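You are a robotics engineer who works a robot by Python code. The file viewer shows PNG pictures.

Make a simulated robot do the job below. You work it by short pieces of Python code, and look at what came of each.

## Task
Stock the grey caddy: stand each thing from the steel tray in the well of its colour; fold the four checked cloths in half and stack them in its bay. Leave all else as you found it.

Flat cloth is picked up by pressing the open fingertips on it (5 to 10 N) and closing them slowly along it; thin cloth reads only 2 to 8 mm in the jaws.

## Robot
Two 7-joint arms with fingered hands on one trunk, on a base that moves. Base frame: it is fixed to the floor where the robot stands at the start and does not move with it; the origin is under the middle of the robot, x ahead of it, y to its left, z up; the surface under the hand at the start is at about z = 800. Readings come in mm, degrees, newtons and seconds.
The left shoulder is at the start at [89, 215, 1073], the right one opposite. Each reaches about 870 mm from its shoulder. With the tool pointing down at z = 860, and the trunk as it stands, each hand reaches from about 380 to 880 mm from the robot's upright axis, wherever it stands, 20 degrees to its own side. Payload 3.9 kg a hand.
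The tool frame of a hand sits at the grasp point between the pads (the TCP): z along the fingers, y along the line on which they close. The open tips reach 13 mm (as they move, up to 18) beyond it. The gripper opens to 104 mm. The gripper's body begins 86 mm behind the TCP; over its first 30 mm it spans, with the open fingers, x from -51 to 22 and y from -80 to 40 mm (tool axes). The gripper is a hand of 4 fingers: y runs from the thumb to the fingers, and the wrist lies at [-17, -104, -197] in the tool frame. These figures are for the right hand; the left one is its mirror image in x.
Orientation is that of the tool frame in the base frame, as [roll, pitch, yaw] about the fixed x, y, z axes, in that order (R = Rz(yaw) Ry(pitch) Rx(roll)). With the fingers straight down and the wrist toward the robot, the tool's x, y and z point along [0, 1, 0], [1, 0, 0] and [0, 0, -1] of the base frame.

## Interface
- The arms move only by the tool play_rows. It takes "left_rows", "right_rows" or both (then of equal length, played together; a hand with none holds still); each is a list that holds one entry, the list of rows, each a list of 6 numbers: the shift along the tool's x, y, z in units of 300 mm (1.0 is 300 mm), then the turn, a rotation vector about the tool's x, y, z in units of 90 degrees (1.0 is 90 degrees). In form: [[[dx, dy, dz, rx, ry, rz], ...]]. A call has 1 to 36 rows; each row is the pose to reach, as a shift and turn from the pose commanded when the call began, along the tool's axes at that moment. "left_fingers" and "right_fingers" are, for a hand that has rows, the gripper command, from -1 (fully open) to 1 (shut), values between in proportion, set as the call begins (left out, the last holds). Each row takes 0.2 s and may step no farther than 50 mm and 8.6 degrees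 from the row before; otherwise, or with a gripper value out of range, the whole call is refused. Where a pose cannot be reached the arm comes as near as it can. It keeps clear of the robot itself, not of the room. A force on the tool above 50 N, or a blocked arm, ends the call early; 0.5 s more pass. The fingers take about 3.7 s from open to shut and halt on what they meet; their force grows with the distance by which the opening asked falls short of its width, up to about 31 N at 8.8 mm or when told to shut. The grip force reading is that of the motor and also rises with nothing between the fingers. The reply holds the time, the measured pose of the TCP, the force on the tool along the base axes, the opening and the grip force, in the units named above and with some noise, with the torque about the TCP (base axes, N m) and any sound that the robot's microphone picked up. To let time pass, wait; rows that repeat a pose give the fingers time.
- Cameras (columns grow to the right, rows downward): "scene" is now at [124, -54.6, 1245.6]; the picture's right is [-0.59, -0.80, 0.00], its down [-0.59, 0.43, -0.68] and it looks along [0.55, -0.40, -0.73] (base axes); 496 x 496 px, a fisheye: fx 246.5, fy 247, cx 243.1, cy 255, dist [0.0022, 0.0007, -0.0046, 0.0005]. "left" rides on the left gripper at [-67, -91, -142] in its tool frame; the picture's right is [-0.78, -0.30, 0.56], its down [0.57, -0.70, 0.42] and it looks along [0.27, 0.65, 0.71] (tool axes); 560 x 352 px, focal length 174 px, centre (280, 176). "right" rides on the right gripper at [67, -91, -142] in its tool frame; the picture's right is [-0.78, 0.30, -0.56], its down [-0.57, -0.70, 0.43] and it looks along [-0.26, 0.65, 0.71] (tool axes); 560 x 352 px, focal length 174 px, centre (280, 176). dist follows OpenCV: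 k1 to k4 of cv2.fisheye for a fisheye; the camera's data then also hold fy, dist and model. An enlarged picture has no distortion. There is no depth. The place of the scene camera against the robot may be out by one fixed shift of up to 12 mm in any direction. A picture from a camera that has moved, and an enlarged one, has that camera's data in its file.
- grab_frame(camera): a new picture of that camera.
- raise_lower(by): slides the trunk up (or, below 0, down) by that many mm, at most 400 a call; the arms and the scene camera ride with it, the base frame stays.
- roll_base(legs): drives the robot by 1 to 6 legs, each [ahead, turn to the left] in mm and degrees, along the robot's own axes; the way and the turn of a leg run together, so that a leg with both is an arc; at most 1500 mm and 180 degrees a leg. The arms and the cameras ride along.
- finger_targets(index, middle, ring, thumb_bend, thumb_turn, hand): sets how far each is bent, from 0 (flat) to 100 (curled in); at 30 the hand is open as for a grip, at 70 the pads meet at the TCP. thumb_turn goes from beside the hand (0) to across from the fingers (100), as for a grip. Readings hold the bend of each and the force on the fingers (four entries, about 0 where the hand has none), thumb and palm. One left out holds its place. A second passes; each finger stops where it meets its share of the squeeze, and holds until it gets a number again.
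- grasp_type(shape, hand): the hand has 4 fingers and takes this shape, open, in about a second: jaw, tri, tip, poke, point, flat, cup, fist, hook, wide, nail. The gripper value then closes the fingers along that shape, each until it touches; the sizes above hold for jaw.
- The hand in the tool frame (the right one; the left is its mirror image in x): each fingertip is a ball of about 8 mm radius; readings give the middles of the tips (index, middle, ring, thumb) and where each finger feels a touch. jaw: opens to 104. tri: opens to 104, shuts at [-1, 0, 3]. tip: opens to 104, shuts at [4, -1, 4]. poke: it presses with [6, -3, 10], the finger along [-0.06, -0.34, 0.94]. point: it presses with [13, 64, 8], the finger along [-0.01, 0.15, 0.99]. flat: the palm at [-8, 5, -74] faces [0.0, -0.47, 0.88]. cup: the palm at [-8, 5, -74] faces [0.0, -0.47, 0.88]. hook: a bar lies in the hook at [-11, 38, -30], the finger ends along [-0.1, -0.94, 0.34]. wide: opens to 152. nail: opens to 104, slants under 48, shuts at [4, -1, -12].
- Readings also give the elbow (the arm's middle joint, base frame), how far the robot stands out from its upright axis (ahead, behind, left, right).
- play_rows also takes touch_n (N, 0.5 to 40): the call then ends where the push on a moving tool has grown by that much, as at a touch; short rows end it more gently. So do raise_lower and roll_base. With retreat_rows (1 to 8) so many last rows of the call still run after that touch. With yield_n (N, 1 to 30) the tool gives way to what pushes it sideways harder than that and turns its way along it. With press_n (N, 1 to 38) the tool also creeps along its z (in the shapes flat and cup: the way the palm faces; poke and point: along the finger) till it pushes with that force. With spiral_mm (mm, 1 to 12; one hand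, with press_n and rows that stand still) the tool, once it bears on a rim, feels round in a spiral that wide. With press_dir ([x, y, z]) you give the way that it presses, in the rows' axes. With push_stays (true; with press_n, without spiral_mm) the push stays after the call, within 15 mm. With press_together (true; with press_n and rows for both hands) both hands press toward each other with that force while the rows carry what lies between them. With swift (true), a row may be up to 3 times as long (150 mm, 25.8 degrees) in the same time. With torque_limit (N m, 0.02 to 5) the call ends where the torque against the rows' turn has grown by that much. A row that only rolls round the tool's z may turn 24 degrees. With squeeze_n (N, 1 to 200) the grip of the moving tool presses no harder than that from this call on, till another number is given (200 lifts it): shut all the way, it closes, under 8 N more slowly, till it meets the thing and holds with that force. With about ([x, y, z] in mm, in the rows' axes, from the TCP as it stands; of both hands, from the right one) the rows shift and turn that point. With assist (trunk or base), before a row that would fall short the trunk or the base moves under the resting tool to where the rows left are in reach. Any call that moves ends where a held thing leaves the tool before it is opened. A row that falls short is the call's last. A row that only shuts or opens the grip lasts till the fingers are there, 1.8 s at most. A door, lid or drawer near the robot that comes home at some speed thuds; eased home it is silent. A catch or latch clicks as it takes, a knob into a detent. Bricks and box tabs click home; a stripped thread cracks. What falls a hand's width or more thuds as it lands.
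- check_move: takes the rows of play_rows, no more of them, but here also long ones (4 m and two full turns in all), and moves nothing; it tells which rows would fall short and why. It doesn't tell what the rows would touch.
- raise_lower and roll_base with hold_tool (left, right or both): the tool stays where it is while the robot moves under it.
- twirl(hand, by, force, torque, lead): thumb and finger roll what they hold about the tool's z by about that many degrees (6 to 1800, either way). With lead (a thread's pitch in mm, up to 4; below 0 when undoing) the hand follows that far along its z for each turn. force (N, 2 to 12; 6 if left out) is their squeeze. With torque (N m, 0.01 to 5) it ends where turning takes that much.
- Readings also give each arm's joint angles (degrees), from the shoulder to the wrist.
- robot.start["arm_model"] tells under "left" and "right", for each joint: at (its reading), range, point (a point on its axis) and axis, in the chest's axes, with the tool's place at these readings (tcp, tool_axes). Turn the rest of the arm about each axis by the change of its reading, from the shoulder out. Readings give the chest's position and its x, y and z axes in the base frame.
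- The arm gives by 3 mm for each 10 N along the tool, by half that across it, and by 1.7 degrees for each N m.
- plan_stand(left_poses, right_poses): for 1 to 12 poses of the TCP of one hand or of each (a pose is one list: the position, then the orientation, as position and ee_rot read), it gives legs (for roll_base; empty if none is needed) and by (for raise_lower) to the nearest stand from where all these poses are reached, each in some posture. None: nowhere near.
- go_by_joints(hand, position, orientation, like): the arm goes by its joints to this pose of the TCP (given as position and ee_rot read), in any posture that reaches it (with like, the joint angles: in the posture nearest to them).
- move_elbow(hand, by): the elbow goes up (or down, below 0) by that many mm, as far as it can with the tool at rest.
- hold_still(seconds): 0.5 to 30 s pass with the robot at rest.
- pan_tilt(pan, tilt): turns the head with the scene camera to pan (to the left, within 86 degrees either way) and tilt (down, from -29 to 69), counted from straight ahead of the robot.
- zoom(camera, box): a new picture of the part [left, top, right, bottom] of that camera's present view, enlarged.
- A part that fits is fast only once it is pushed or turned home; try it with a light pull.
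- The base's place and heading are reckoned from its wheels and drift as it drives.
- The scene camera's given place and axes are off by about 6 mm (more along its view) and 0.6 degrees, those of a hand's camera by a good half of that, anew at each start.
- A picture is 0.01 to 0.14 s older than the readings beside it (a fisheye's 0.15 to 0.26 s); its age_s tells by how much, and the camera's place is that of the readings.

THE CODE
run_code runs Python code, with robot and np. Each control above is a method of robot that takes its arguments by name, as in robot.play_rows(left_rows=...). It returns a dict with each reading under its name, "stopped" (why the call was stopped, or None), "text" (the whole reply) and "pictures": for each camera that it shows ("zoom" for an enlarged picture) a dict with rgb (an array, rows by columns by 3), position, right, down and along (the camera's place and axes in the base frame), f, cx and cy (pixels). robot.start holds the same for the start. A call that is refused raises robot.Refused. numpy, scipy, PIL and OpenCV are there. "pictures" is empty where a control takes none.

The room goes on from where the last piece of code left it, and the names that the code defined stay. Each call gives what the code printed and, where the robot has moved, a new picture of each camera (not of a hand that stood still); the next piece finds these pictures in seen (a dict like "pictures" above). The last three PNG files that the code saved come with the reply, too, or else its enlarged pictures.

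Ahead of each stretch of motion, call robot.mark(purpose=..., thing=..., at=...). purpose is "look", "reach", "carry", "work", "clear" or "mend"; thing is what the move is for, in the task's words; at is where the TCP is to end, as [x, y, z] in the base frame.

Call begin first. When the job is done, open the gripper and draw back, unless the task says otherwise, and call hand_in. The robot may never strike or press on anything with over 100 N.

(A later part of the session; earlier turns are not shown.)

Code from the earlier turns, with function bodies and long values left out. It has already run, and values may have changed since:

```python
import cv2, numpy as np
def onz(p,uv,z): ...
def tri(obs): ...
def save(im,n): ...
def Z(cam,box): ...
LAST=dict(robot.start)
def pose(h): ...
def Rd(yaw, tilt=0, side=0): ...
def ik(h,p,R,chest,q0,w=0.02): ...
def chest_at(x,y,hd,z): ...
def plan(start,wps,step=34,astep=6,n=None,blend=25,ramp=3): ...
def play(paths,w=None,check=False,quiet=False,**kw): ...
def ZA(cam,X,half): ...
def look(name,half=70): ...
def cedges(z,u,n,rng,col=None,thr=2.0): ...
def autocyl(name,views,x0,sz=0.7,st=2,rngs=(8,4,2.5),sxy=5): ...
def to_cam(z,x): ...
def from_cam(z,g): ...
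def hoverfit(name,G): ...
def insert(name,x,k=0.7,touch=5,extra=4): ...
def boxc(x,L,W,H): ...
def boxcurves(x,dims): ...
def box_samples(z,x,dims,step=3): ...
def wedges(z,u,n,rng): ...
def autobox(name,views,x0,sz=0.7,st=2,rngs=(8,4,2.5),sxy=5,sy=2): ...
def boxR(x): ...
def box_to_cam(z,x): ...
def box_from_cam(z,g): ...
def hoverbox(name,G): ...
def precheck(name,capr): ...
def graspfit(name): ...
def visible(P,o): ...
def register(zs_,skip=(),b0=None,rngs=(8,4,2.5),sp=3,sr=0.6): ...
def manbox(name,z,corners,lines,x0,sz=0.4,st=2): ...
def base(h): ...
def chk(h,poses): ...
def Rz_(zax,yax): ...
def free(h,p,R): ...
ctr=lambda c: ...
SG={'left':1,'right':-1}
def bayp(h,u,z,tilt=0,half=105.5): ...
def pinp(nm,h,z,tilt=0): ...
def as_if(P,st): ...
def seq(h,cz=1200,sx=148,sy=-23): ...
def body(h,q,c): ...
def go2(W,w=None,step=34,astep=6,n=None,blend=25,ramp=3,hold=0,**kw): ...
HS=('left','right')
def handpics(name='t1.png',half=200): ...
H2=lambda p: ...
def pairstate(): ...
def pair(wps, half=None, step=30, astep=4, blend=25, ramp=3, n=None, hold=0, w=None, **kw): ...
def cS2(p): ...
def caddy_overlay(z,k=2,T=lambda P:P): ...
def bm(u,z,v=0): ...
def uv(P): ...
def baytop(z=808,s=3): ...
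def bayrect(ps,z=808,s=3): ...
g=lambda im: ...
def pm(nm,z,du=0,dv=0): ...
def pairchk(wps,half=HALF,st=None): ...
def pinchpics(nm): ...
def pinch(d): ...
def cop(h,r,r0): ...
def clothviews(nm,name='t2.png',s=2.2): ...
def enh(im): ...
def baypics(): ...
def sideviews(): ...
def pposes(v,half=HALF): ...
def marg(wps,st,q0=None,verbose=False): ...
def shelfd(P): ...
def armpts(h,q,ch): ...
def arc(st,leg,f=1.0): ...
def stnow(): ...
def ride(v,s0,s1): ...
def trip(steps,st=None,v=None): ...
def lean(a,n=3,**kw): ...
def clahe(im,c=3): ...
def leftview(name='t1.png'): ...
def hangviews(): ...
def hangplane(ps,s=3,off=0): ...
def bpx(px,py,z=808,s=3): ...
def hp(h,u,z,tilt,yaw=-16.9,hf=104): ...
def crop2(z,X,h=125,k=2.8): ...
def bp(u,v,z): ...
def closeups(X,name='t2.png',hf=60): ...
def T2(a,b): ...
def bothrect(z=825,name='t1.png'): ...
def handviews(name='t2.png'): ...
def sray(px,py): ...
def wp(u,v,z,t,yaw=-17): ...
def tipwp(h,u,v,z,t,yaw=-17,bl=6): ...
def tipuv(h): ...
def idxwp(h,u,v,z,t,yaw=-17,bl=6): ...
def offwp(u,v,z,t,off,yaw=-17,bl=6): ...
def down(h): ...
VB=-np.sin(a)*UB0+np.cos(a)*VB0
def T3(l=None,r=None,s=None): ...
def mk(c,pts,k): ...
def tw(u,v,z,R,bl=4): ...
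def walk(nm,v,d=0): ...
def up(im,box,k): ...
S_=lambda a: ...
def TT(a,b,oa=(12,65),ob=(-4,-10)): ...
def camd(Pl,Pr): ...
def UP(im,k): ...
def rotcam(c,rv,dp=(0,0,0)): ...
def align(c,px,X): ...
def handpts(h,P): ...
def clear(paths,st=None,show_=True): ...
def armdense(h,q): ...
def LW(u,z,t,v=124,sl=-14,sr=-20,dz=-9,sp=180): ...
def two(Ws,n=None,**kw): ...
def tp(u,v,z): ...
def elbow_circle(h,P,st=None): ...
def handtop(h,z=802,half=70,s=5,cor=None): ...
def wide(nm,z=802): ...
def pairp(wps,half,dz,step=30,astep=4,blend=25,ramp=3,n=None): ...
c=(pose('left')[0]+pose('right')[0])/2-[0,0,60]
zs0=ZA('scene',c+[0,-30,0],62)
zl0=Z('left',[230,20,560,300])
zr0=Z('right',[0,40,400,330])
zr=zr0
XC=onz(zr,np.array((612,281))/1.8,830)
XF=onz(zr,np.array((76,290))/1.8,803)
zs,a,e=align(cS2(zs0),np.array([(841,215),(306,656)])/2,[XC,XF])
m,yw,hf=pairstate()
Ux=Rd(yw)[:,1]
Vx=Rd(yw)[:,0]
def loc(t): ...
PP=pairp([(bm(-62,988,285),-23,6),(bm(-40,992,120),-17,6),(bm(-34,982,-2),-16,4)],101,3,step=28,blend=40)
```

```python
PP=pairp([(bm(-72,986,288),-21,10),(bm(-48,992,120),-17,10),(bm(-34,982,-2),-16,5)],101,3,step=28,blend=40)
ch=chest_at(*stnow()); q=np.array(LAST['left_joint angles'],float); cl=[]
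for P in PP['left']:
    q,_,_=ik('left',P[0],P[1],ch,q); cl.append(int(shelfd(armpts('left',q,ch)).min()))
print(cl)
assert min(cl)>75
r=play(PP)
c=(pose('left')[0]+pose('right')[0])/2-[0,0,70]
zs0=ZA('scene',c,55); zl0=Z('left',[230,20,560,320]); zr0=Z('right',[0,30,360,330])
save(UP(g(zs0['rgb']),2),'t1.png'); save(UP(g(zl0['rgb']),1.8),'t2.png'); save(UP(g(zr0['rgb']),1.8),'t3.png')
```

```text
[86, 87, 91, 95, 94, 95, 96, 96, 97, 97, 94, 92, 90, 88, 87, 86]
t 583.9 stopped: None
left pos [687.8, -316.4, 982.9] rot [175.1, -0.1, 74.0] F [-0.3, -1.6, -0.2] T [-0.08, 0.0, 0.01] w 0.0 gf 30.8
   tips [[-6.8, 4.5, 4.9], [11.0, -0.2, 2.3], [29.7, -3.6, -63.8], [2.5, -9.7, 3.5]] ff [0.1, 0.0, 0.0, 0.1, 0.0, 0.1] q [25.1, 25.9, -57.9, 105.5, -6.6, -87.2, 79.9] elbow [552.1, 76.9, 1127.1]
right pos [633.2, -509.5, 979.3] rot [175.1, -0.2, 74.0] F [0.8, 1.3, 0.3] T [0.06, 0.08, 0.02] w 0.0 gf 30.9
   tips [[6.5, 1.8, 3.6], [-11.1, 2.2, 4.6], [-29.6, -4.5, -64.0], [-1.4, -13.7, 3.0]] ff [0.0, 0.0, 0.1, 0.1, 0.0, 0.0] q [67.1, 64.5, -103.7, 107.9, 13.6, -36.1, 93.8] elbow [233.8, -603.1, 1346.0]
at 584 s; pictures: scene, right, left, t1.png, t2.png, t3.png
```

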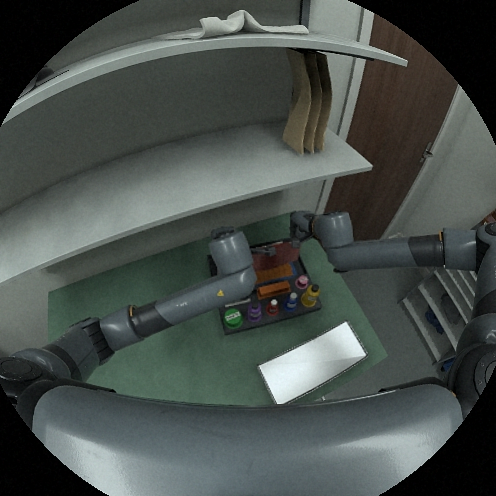

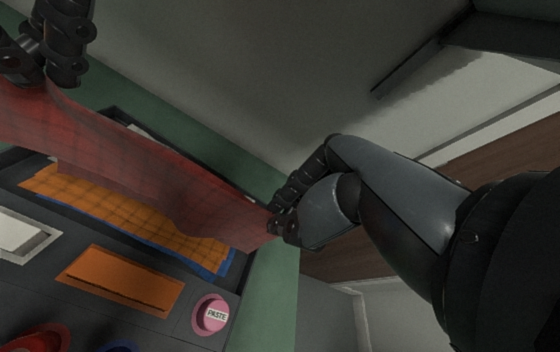

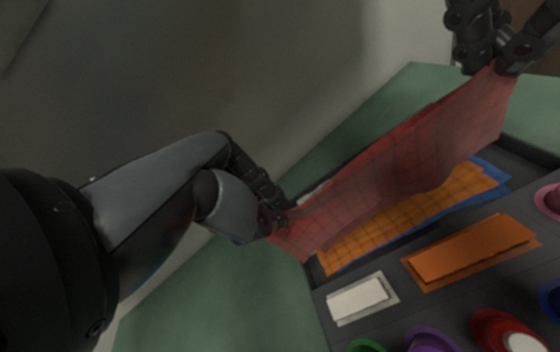

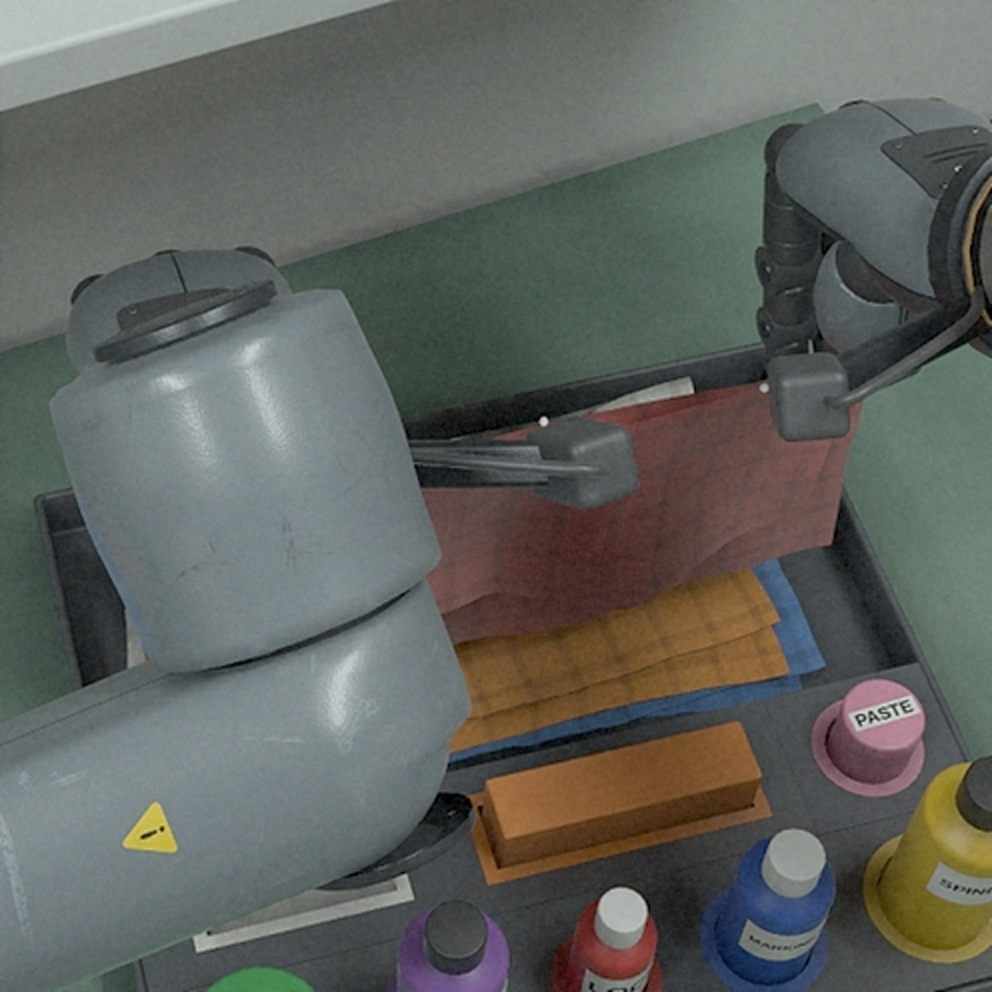

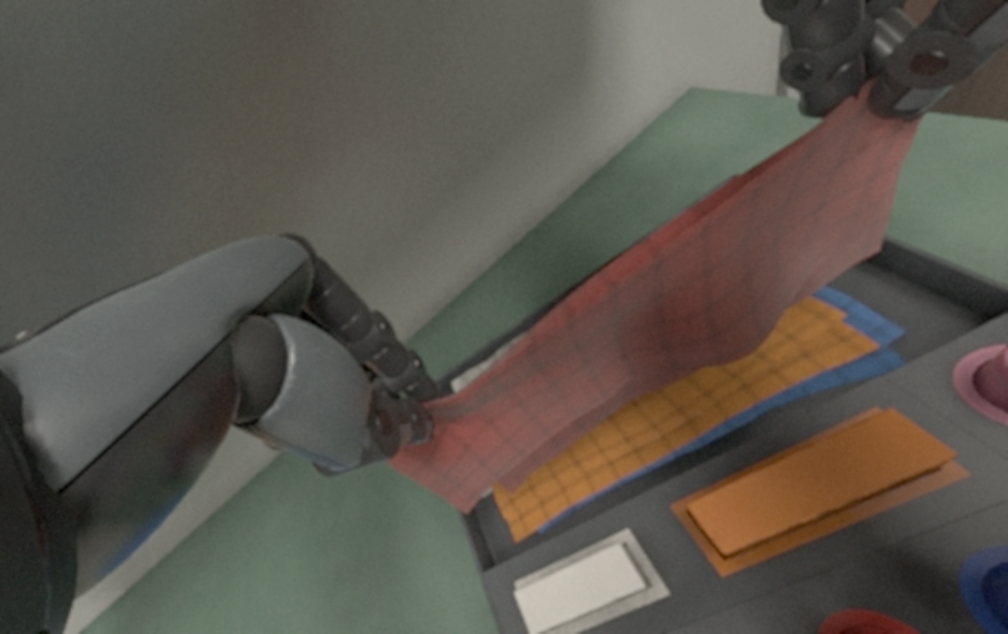

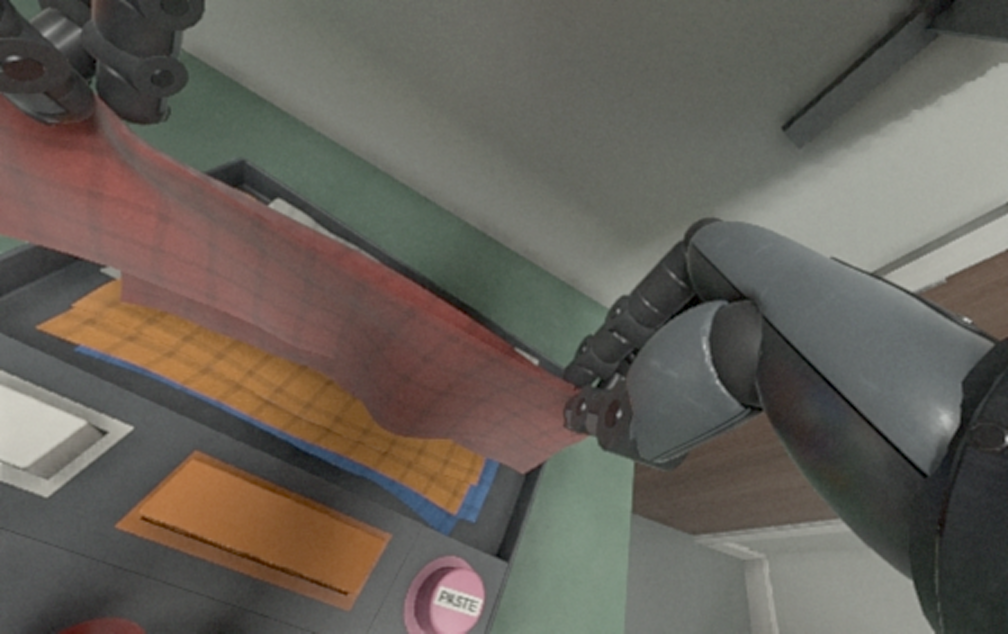

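```python
za=ZA('scene',bp(-38,-70,875),24); zb=Z('left',[410,40,550,220]); zc=Z('right',[130,170,310,290])
save(UP(clahe(za['rgb'],3),2),'t1.png'); save(UP(clahe(zb['rgb'],3),1.8),'t2.png'); save(UP(clahe(zc['rgb'],3),1.8),'t3.png')
zr=zr0
refs=[(815,(773,625),(846,316),(472,487)),(812,(788,675),(878,346),(455,517)),(812,None,(517,542),(36,327))]
XR=[onz(zr,np.array(r_[3])/1.8,r_[0]) for r_ in refs]; print([uv(x) for x in XR])
zl,a,e=align(zl0,[np.array(r_[2])/1.8 for r_ in refs],XR); print(a,e)
zs,a,e=align(cS2(zs0),[np.array(r_[1])/2 for r_ in refs[:2]],XR[:2]); print(a,e)
print('far L',T3(l=(505,490),r=(122,302)),'R corner',T3(l=(880,250),r=(526,473),s=(832,544)),'belly',T3(l=(745,358),r=(390,432)))
```

```text
[array([ -51.4, -111.3,  815. ]), array([ -72.8, -110.3,  812. ]), array([-77.5, 139.9, 812. ])]
[ 1.13  2.42 -0.44] 1.7
[0.33 0.44 0.12] 0.3
far L (array([-39.8, 139.2, 795.5]), [3.2, 3.2]) R corner (array([ -38.1, -135.3,  848.6]), [1.2, 1.9, 0.7]) belly (array([-64.5, -37.4, 882.2]), [0.1, 0.1])
at 585 s; pictures: t1.png, t2.png, t3.png
```

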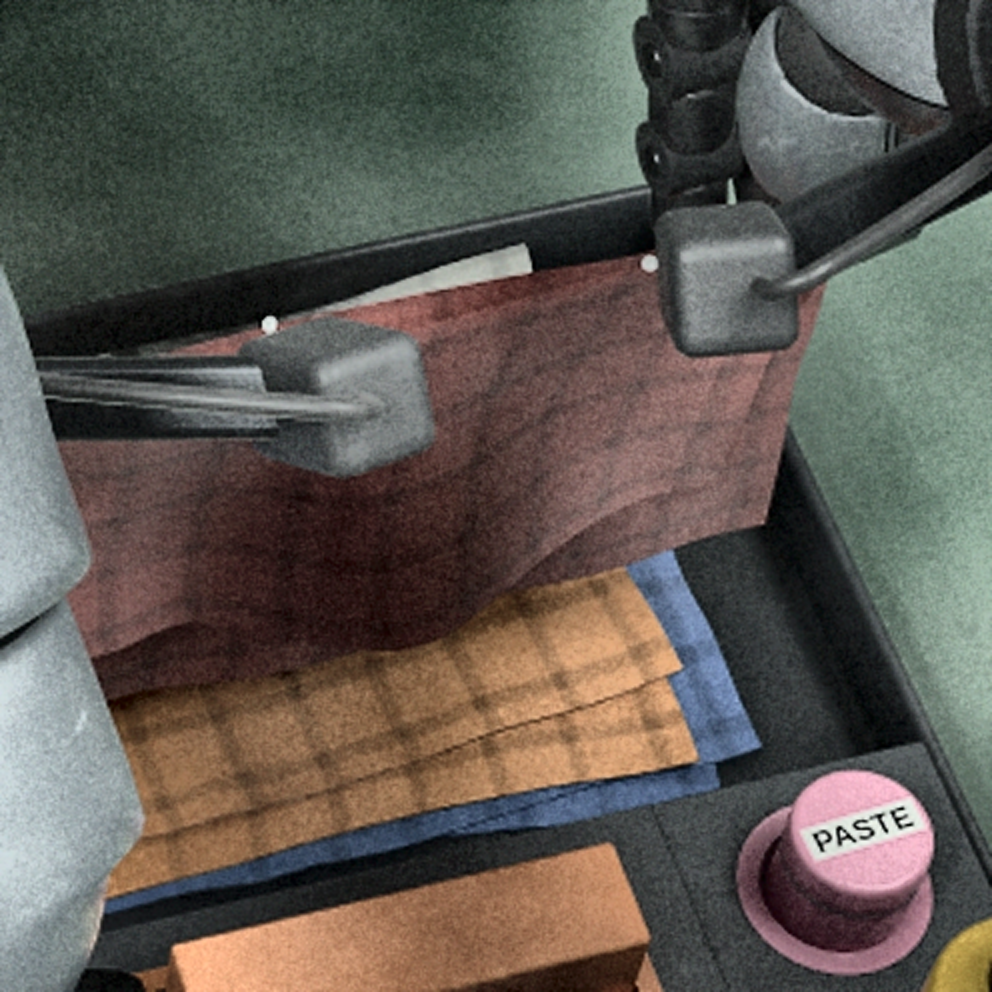

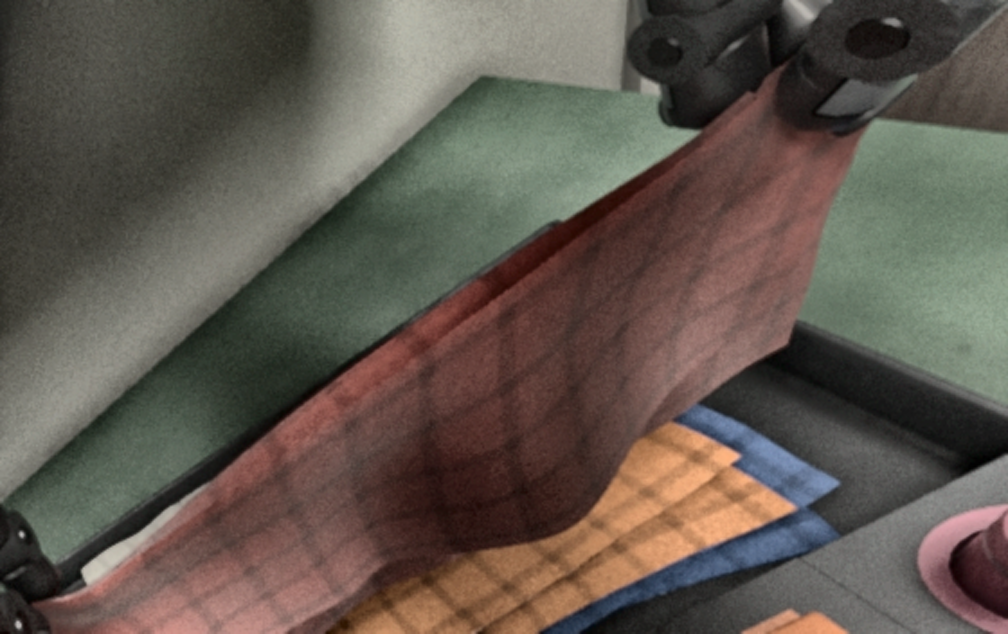

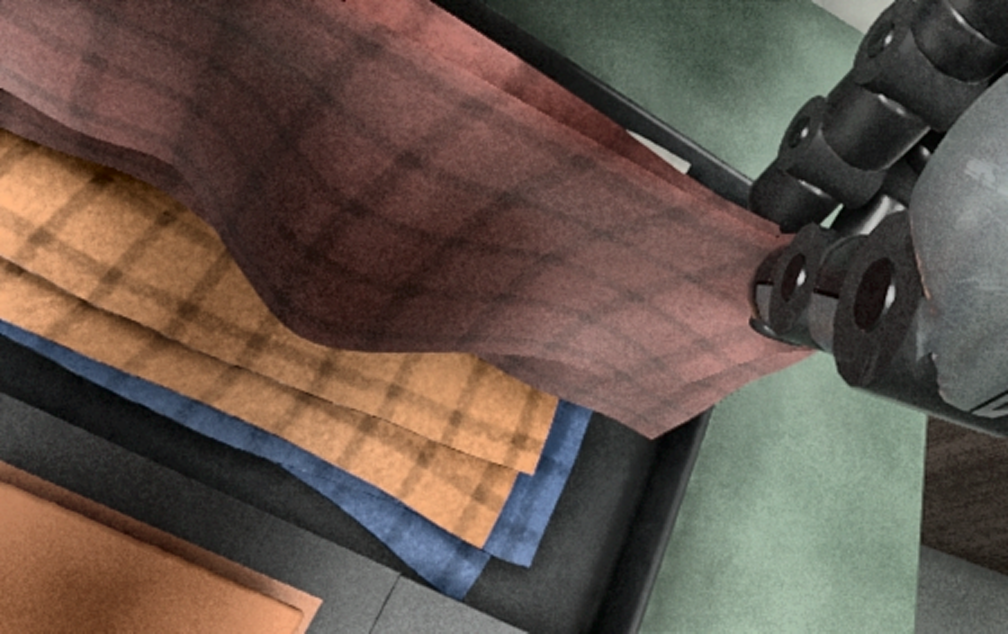

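```python
PP=pairp([(bm(-34,962,10),-16,3,8),(bm(-29,942,9),-16,1),(bm(-20,920,5),-16,-2),(bm(-4,898,4),-16,-5),(bm(22,880,4),-16,-8)],100.5,13,step=14,blend=10,ramp=2)
print(len(PP['left']))
robot.mark(purpose='carry',thing='red checked cloth',at=[float(x) for x in bp(60,-92,858)])
r=play(PP)
bothrect(818,'t1.png'); save(UP(g(ZA('scene',bp(0,10,830),48)['rgb']),2),'t2.png')
```

```text
11
t 587.3 stopped: None
left pos [744.0, -324.9, 886.8] rot [-172.1, -0.2, 74.1] F [-0.2, -1.7, 0.3] T [-0.06, 0.03, 0.02] w 0.0 gf 30.8
   tips [[-6.8, 4.5, 4.9], [11.1, 0.9, 2.1], [29.7, -3.6, -63.8], [2.5, -9.7, 3.5]] ff [0.1, 0.0, 0.0, 0.1, 0.0, 0.0] q [31.0, 21.3, -54.9, 80.7, 9.5, -72.4, 73.6] elbow [563.0, 40.1, 1136.9]
right pos [688.8, -518.3, 874.8] rot [-171.9, -0.3, 74.1] F [0.0, 1.2, 0.6] T [0.08, -0.03, 0.02] w 0.0 gf 30.4
   tips [[6.5, 1.8, 3.6], [-11.1, 2.2, 4.6], [-29.6, -4.5, -64.0], [-1.4, -13.7, 3.0]] ff [0.1, 0.1, 0.0, 0.0, 0.0, 0.0] q [72.0, 39.0, -114.5, 75.9, 46.9, -25.0, 76.6] elbow [341.9, -545.0, 1308.9]
at 587 s; pictures: scene, right, left, t1.png, t2.png
```

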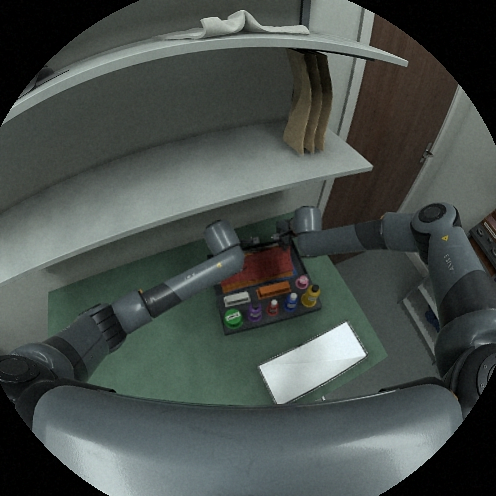

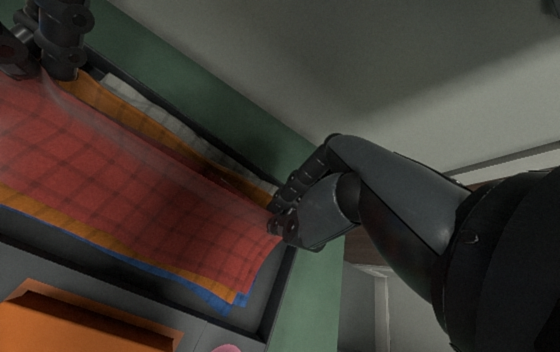

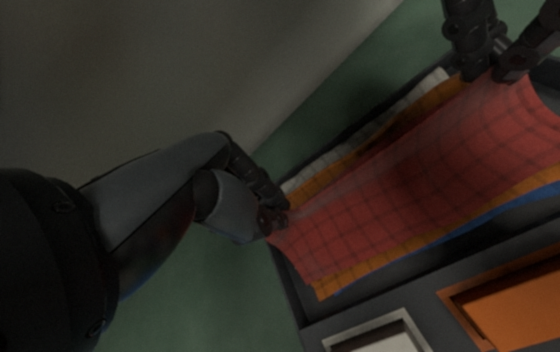

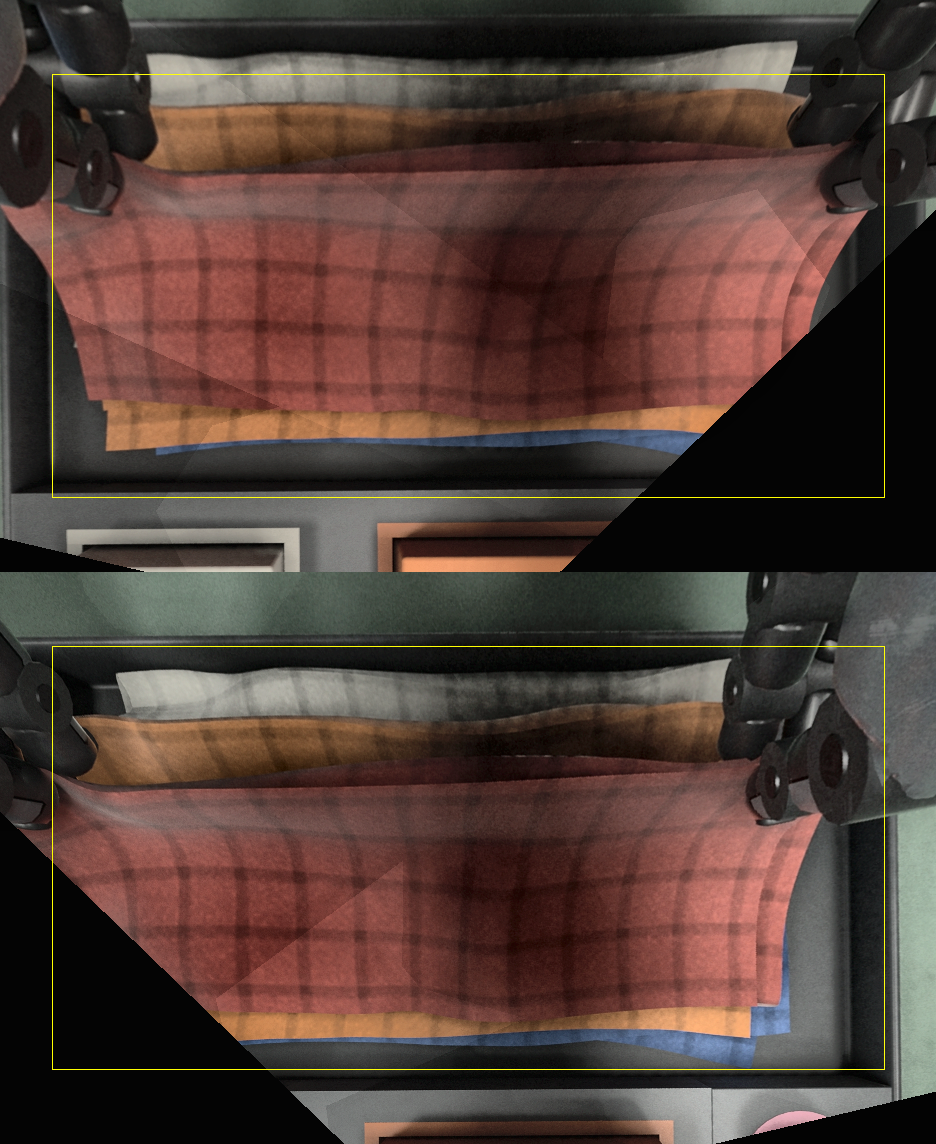

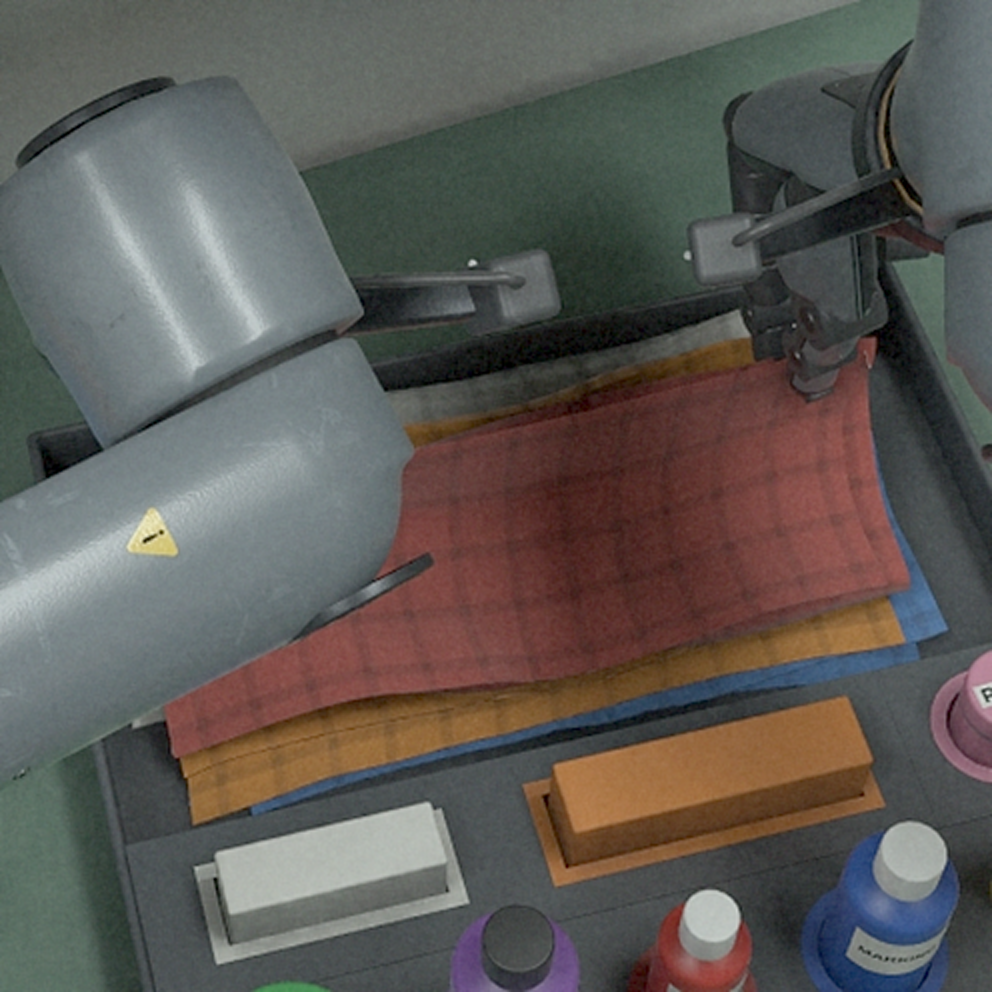

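```python
PP=pairp([(bm(40,872,4),-16,-10),(bm(52,863,4),-16,-11)],100,11,step=12,blend=10,ramp=2)
r=play(PP)
bothrect(825,'t1.png'); save(UP(g(ZA('scene',bp(0,10,830),48)['rgb']),2),'t2.png')
```

```text
t 588.9 stopped: None
left pos [773.0, -332.9, 868.9] rot [-169.0, -0.1, 74.3] F [0.0, -1.3, 0.0] T [-0.07, 0.03, 0.01] w 0.0 gf 31.2
   tips [[-7.7, 4.7, 4.5], [11.1, 0.9, 2.1], [29.7, -3.6, -63.8], [2.5, -9.7, 3.5]] ff [0.0, 0.1, 0.1, 0.0, 0.0, 0.1] q [35.7, 18.1, -53.7, 69.0, 15.3, -67.7, 69.3] elbow [571.0, 12.1, 1147.1]
right pos [717.1, -525.5, 857.2] rot [-169.1, -0.1, 74.0] F [0.4, 0.9, 1.0] T [0.08, 0.04, 0.01] w 0.0 gf 30.7
   tips [[6.5, 1.8, 3.6], [-11.1, 2.2, 4.6], [-29.9, -5.4, -64.9], [-1.4, -13.7, 3.0]] ff [0.1, 0.0, 0.0, 0.0, 0.0, 0.0] q [73.0, 28.4, -117.4, 60.9, 70.2, -22.8, 59.0] elbow [377.1, -508.1, 1294.0]
at 589 s; pictures: scene, right, left, t1.png, t2.png
```

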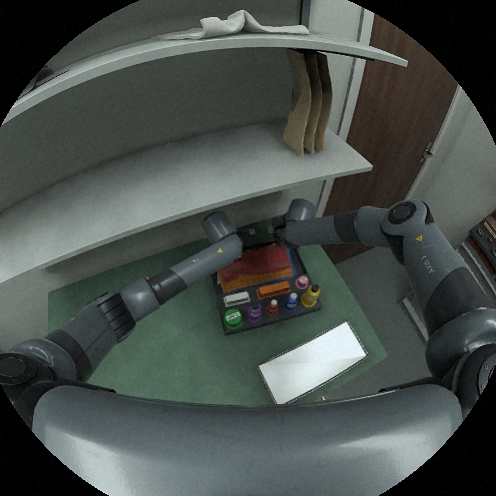

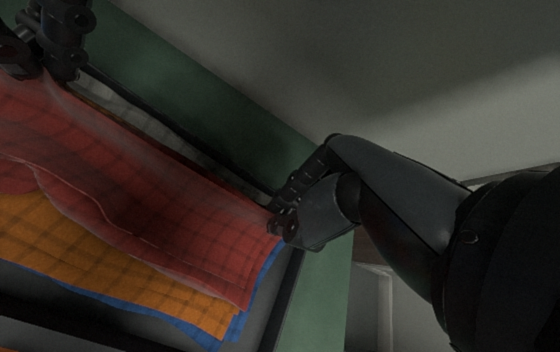

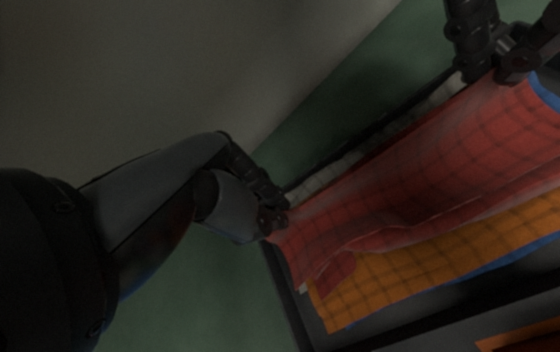

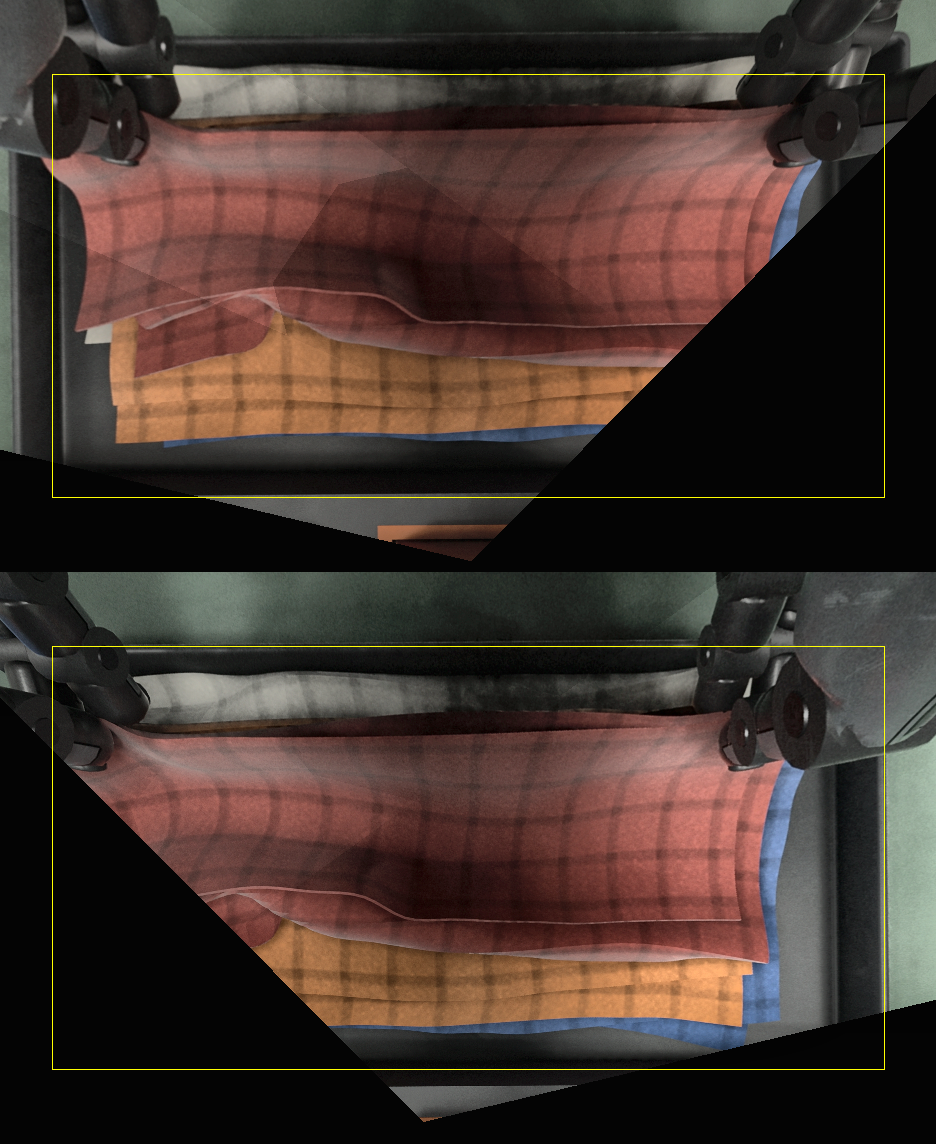

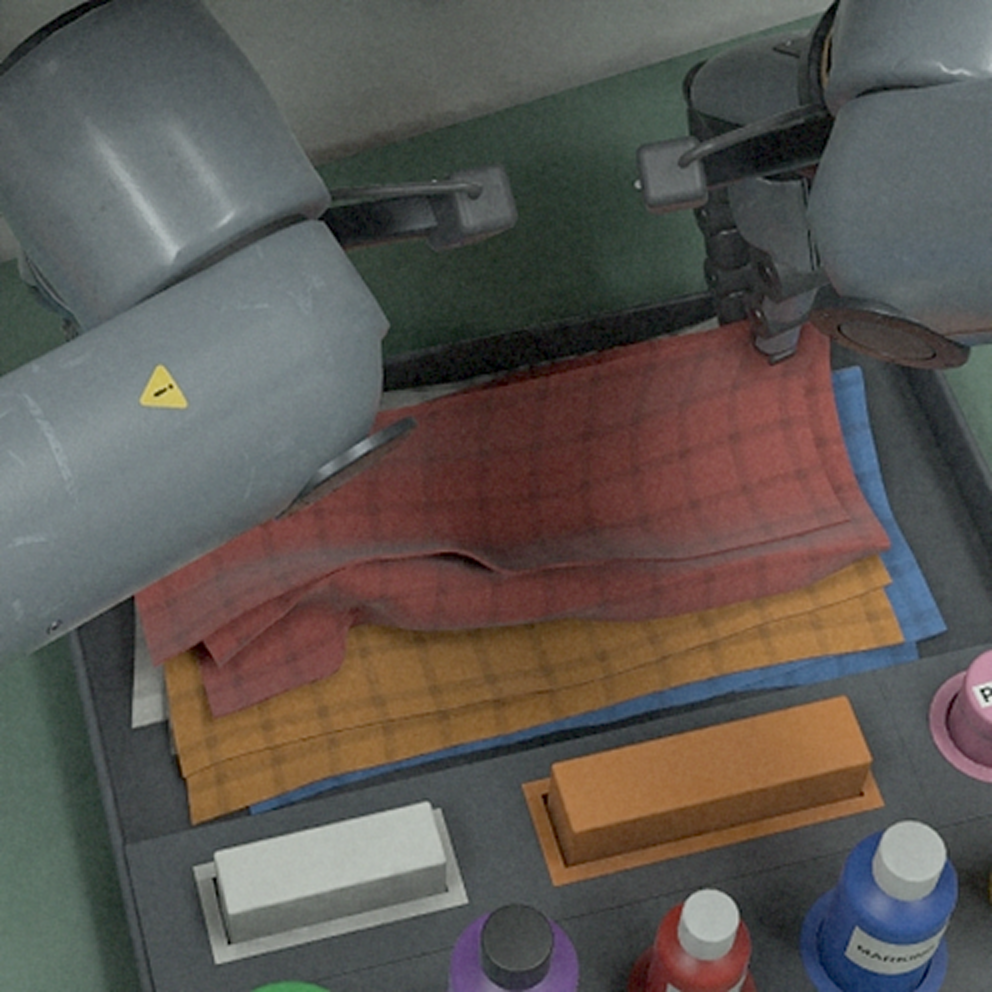

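```python
def pairz(wps,half=100.5,step=20,astep=4,blend=10,ramp=2,hold=0):
    # way points (u,z,v,tilt,dz[,blend]) in the bay frame
    W={h:[(bm(w[0],w[1],w[2])+SG[h]*(half*VB+np.array([0,0,w[4]/2])),Rd(-16,w[3]))+tuple(w[5:6]) for w in wps] for h in HS}
    n=max(len(plan(base(h),W[h],step,astep,None,blend,ramp)) for h in HS)
    P={h:plan(base(h),W[h],step,astep,n,blend,ramp) for h in HS}
    return {h:v+[v[-1]]*hold for h,v in P.items()}
PP=pairz([(42,905,4,-4,14),(8,962,4,7,18),(-38,984,4,5,22)],step=26,blend=25,ramp=3)
ch=chest_at(*stnow())
for h in HS:
    q=np.array(LAST[h+'_joint angles'],float); cl=[]
    for P in PP[h]:
        q,_,_=ik(h,P[0],P[1],ch,q); cl.append(int(shelfd(armpts(h,q,ch)).min()))
    print(h,cl); assert min(cl)>70
robot.mark(purpose='mend',thing='red checked cloth',at=[float(x) for x in PP['right'][-1][0]])
r=play(PP)
c=(pose('left')[0]+pose('right')[0])/2-[0,0,80]
zs0=ZA('scene',c,50); zl0=Z('left',[230,20,560,320]); zr0=Z('right',[0,30,360,330])
save(UP(clahe(zs0['rgb'],2),2),'t1.png'); save(UP(clahe(zl0['rgb'],2),1.8),'t2.png'); save(UP(clahe(zr0['rgb'],2),1.8),'t3.png')
```

```text
left [108, 106, 101, 94, 84, 79, 76, 78, 82, 83]
right [92, 90, 93, 96, 103, 108, 109, 114, 118, 120]
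t 591.4 stopped: None
left pos [685.9, -309.2, 995.3] rot [174.9, -0.1, 73.9] F [0.0, -2.0, -0.4] T [-0.05, 0.05, 0.01] w 0.0 gf 30.6
   tips [[-7.1, 3.7, 3.0], [10.8, 0.5, 2.2], [29.7, -3.6, -63.8], [2.5, -9.7, 3.5]] ff [0.1, 0.0, 0.1, 0.1, 0.1, 0.1] q [25.0, 27.4, -57.6, 108.6, -5.9, -88.8, 79.6] elbow [555.0, 83.0, 1130.0]
right pos [630.6, -501.8, 972.7] rot [174.8, 0.1, 74.1] F [0.6, 1.5, 0.4] T [0.09, 0.05, 0.02] w 0.0 gf 31.2
   tips [[6.5, 1.8, 3.6], [-11.1, 2.2, 4.6], [-29.9, -5.4, -64.9], [-1.4, -13.7, 3.0]] ff [0.2, 0.0, 0.1, 0.1, 0.0, 0.0] q [66.4, 63.7, -104.3, 108.0, 10.9, -37.1, 95.9] elbow [236.2, -602.1, 1341.9]
at 591 s; pictures: scene, right, left, t1.png, t2.png, t3.png
```

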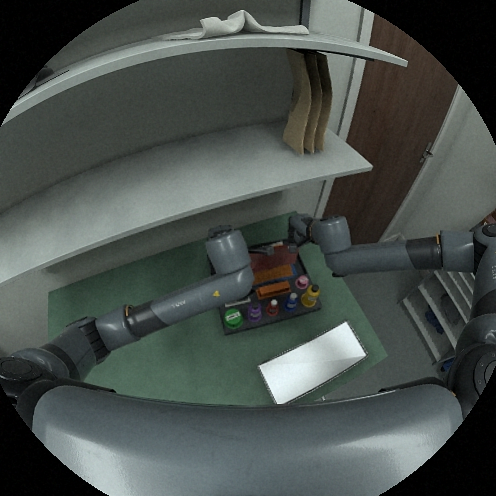

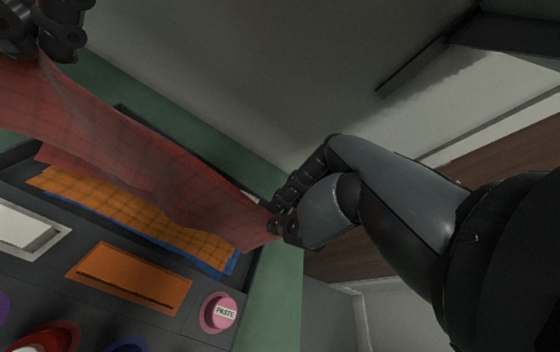

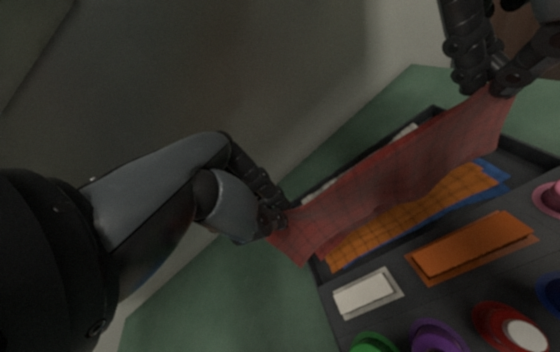

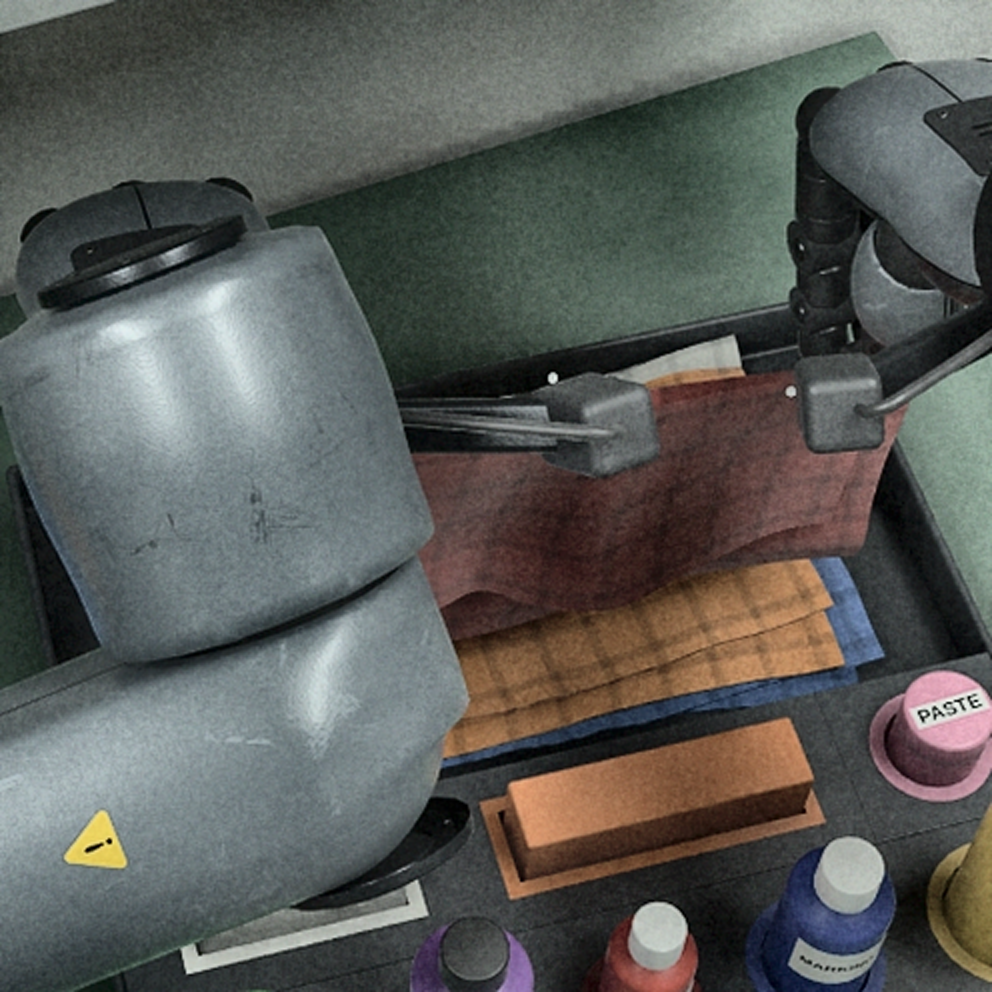

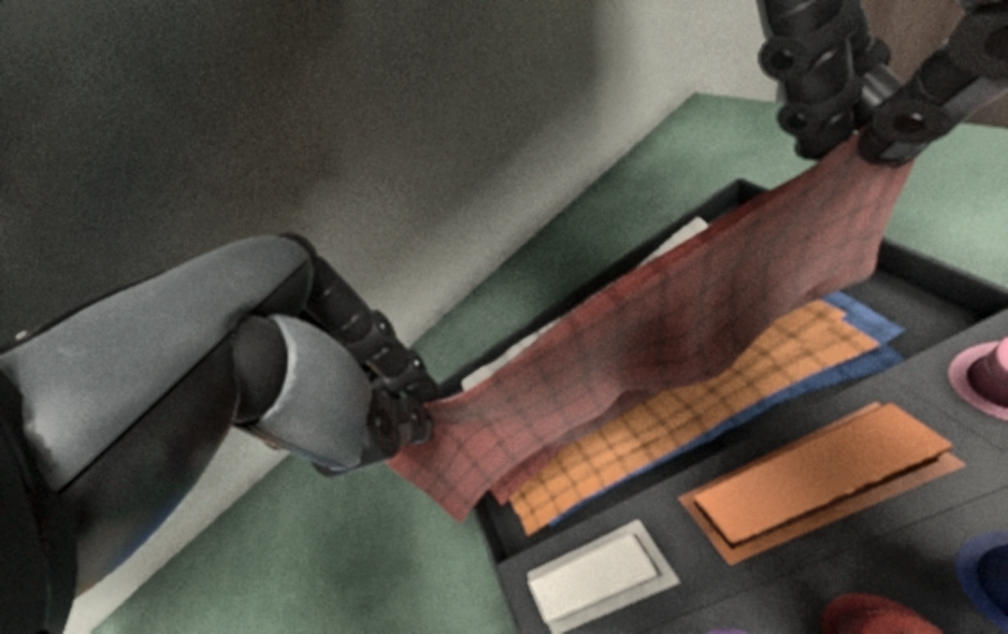

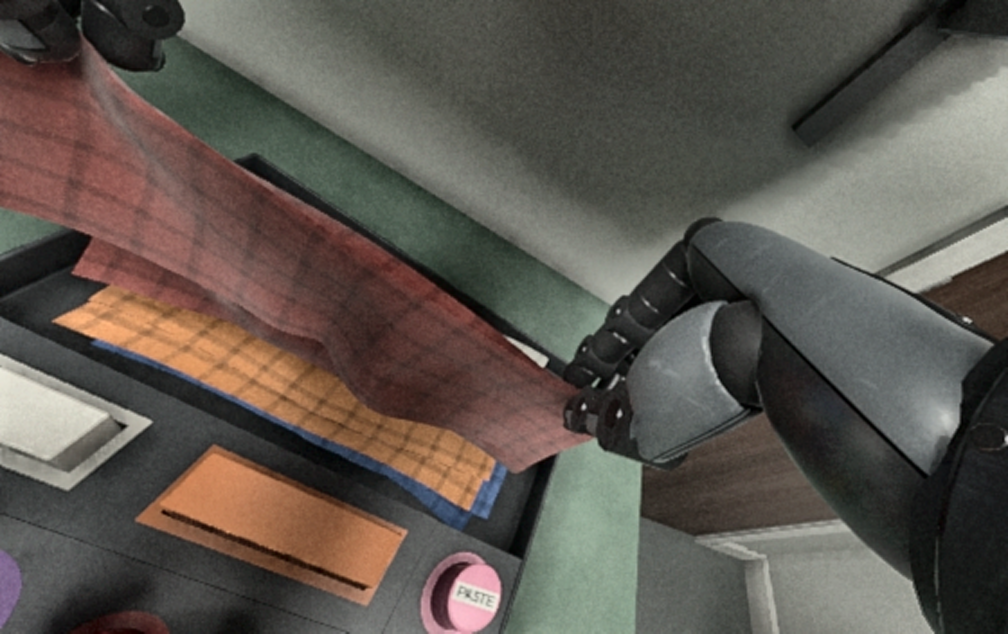

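```python
zr=zr0
refs=[(815,(830,607),(846,316),(488,482)),(812,(845,665),(878,345),(470,512)),(812,None,(528,536),(53,321))]
XR=[onz(zr,np.array(r_[3])/1.8,r_[0]) for r_ in refs]; print([uv(x) for x in XR])
zl,a,e=align(zl0,[np.array(r_[2])/1.8 for r_ in refs],XR); print(a,e)
zs,a,e=align(cS2(zs0),[np.array(r_[1])/2 for r_ in refs[:2]],XR[:2]); print(a,e)
print('far L',T3(l=(503,505),r=(72,275)),'R corner',T3(l=(872,278),r=(515,474),s=(859,553)))
def hem(curveR,pts,cam,k,name):
    D=np.array([np.array(curveR[i])*(1-f)+np.array(curveR[i+1])*f for i in range(len(curveR)-1) for f in np.linspace(0,1,15)])/1.8
    for p in pts:
        b=min([tri([(zr,q),(cam,np.array(p)/k)]) for q in D],key=lambda t:t[1][0]); print(name,p,uv(b[0]),b[1])
farR=[(72,275),(130,289),(200,314),(250,341),(300,359),(340,378)]
hem(farR,[(452,641),(500,629),(550,613)],zs,2,'far hem')
for z in (830,840,850): print(z,[uv(onz(zs,np.array(p)/2,z)) for p in [(452,641),(500,629),(550,613),(700,575),(780,558)]])
```

```text
[array([ -49.6, -113.3,  815. ]), array([ -71.7, -111. ,  812. ]), array([-77.9, 139.8, 812. ])]
[ 0.76  2.29 -0.1 ] 1.4
[0.39 0.29 0.01] 0.3
far L (array([-59. , 142.7, 835.3]), [2.1, 2.1]) R corner (array([ -51.5, -116. ,  857.5]), [1.1, 1.0, 1.3])
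far hem (452, 641) [-55.6  34.  865.9] [0.0, 0.0]
far hem (500, 629) [-52.   15.8 860.2] [0.1, 0.1]
far hem (550, 613) [-63.7   4.5 888.5] [1.9, 1.9]
830 [array([-36.2,  27.4, 830. ]), array([-35.8,   9.5, 830. ]), array([-33.9,  -9.7, 830. ]), array([-32.4, -67.1, 830. ]), array([-32.9, -97.6, 830. ])]
840 [array([-41.6,  29.3, 840. ]), array([-41.2,  11.6, 840. ]), array([-39.4,  -7.4, 840. ]), array([-37.9, -64. , 840. ]), array([-38.3, -94.1, 840. ])]
850 [array([-47. ,  31.1, 850. ]), array([-46.6,  13.6, 850. ]), array([-44.8,  -5.1, 850. ]), array([-43.3, -60.9, 850. ]), array([-43.8, -90.6, 850. ])]
at 591 s; pictures: none, as the robot has not moved
```

```python
PP=pairz([(-53,972,2,4,24,4),(-34,953,2,2,22),(-16,936,1,0,18,3),(-18,924,-3,-2,12,3),(2,911,-3,-4,10)],step=9,blend=6,ramp=2)
print(len(PP['left']))
robot.mark(purpose='carry',thing='red checked cloth',at=[float(x) for x in bp(63,-98,858)])
r=play(PP)
bothrect(818,'t1.png'); save(UP(clahe(ZA('scene',bp(-10,10,840),46)['rgb'],2),2),'t2.png')
```

```text
15
t 594.9 stopped: None
left pos [722.4, -327.2, 916.0] rot [-176.1, 0.0, 74.2] F [-0.2, -1.0, -0.1] T [-0.08, -0.01, 0.01] w 0.0 gf 31.2
   tips [[-7.1, 3.7, 3.0], [10.9, 0.8, 2.9], [29.7, -3.6, -63.8], [2.5, -9.7, 3.5]] ff [0.1, 0.0, 0.1, 0.0, 0.1, 0.0] q [28.7, 22.7, -55.9, 89.3, 4.0, -77.4, 77.0] elbow [558.0, 51.9, 1132.1]
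right pos [666.8, -519.2, 905.6] rot [-176.0, -0.2, 74.0] F [-0.1, 0.8, 0.7] T [0.07, -0.01, 0.04] w 0.0 gf 30.3
   tips [[6.5, 1.8, 3.6], [-11.1, 2.2, 4.6], [-29.9, -5.4, -64.9], [-1.4, -13.7, 3.0]] ff [0.0, 0.0, 0.1, 0.0, 0.0, 0.1] q [70.7, 48.8, -111.0, 87.8, 31.6, -28.5, 85.8] elbow [304.0, -572.9, 1323.1]
at 595 s; pictures: scene, right, left, t1.png, t2.png
```

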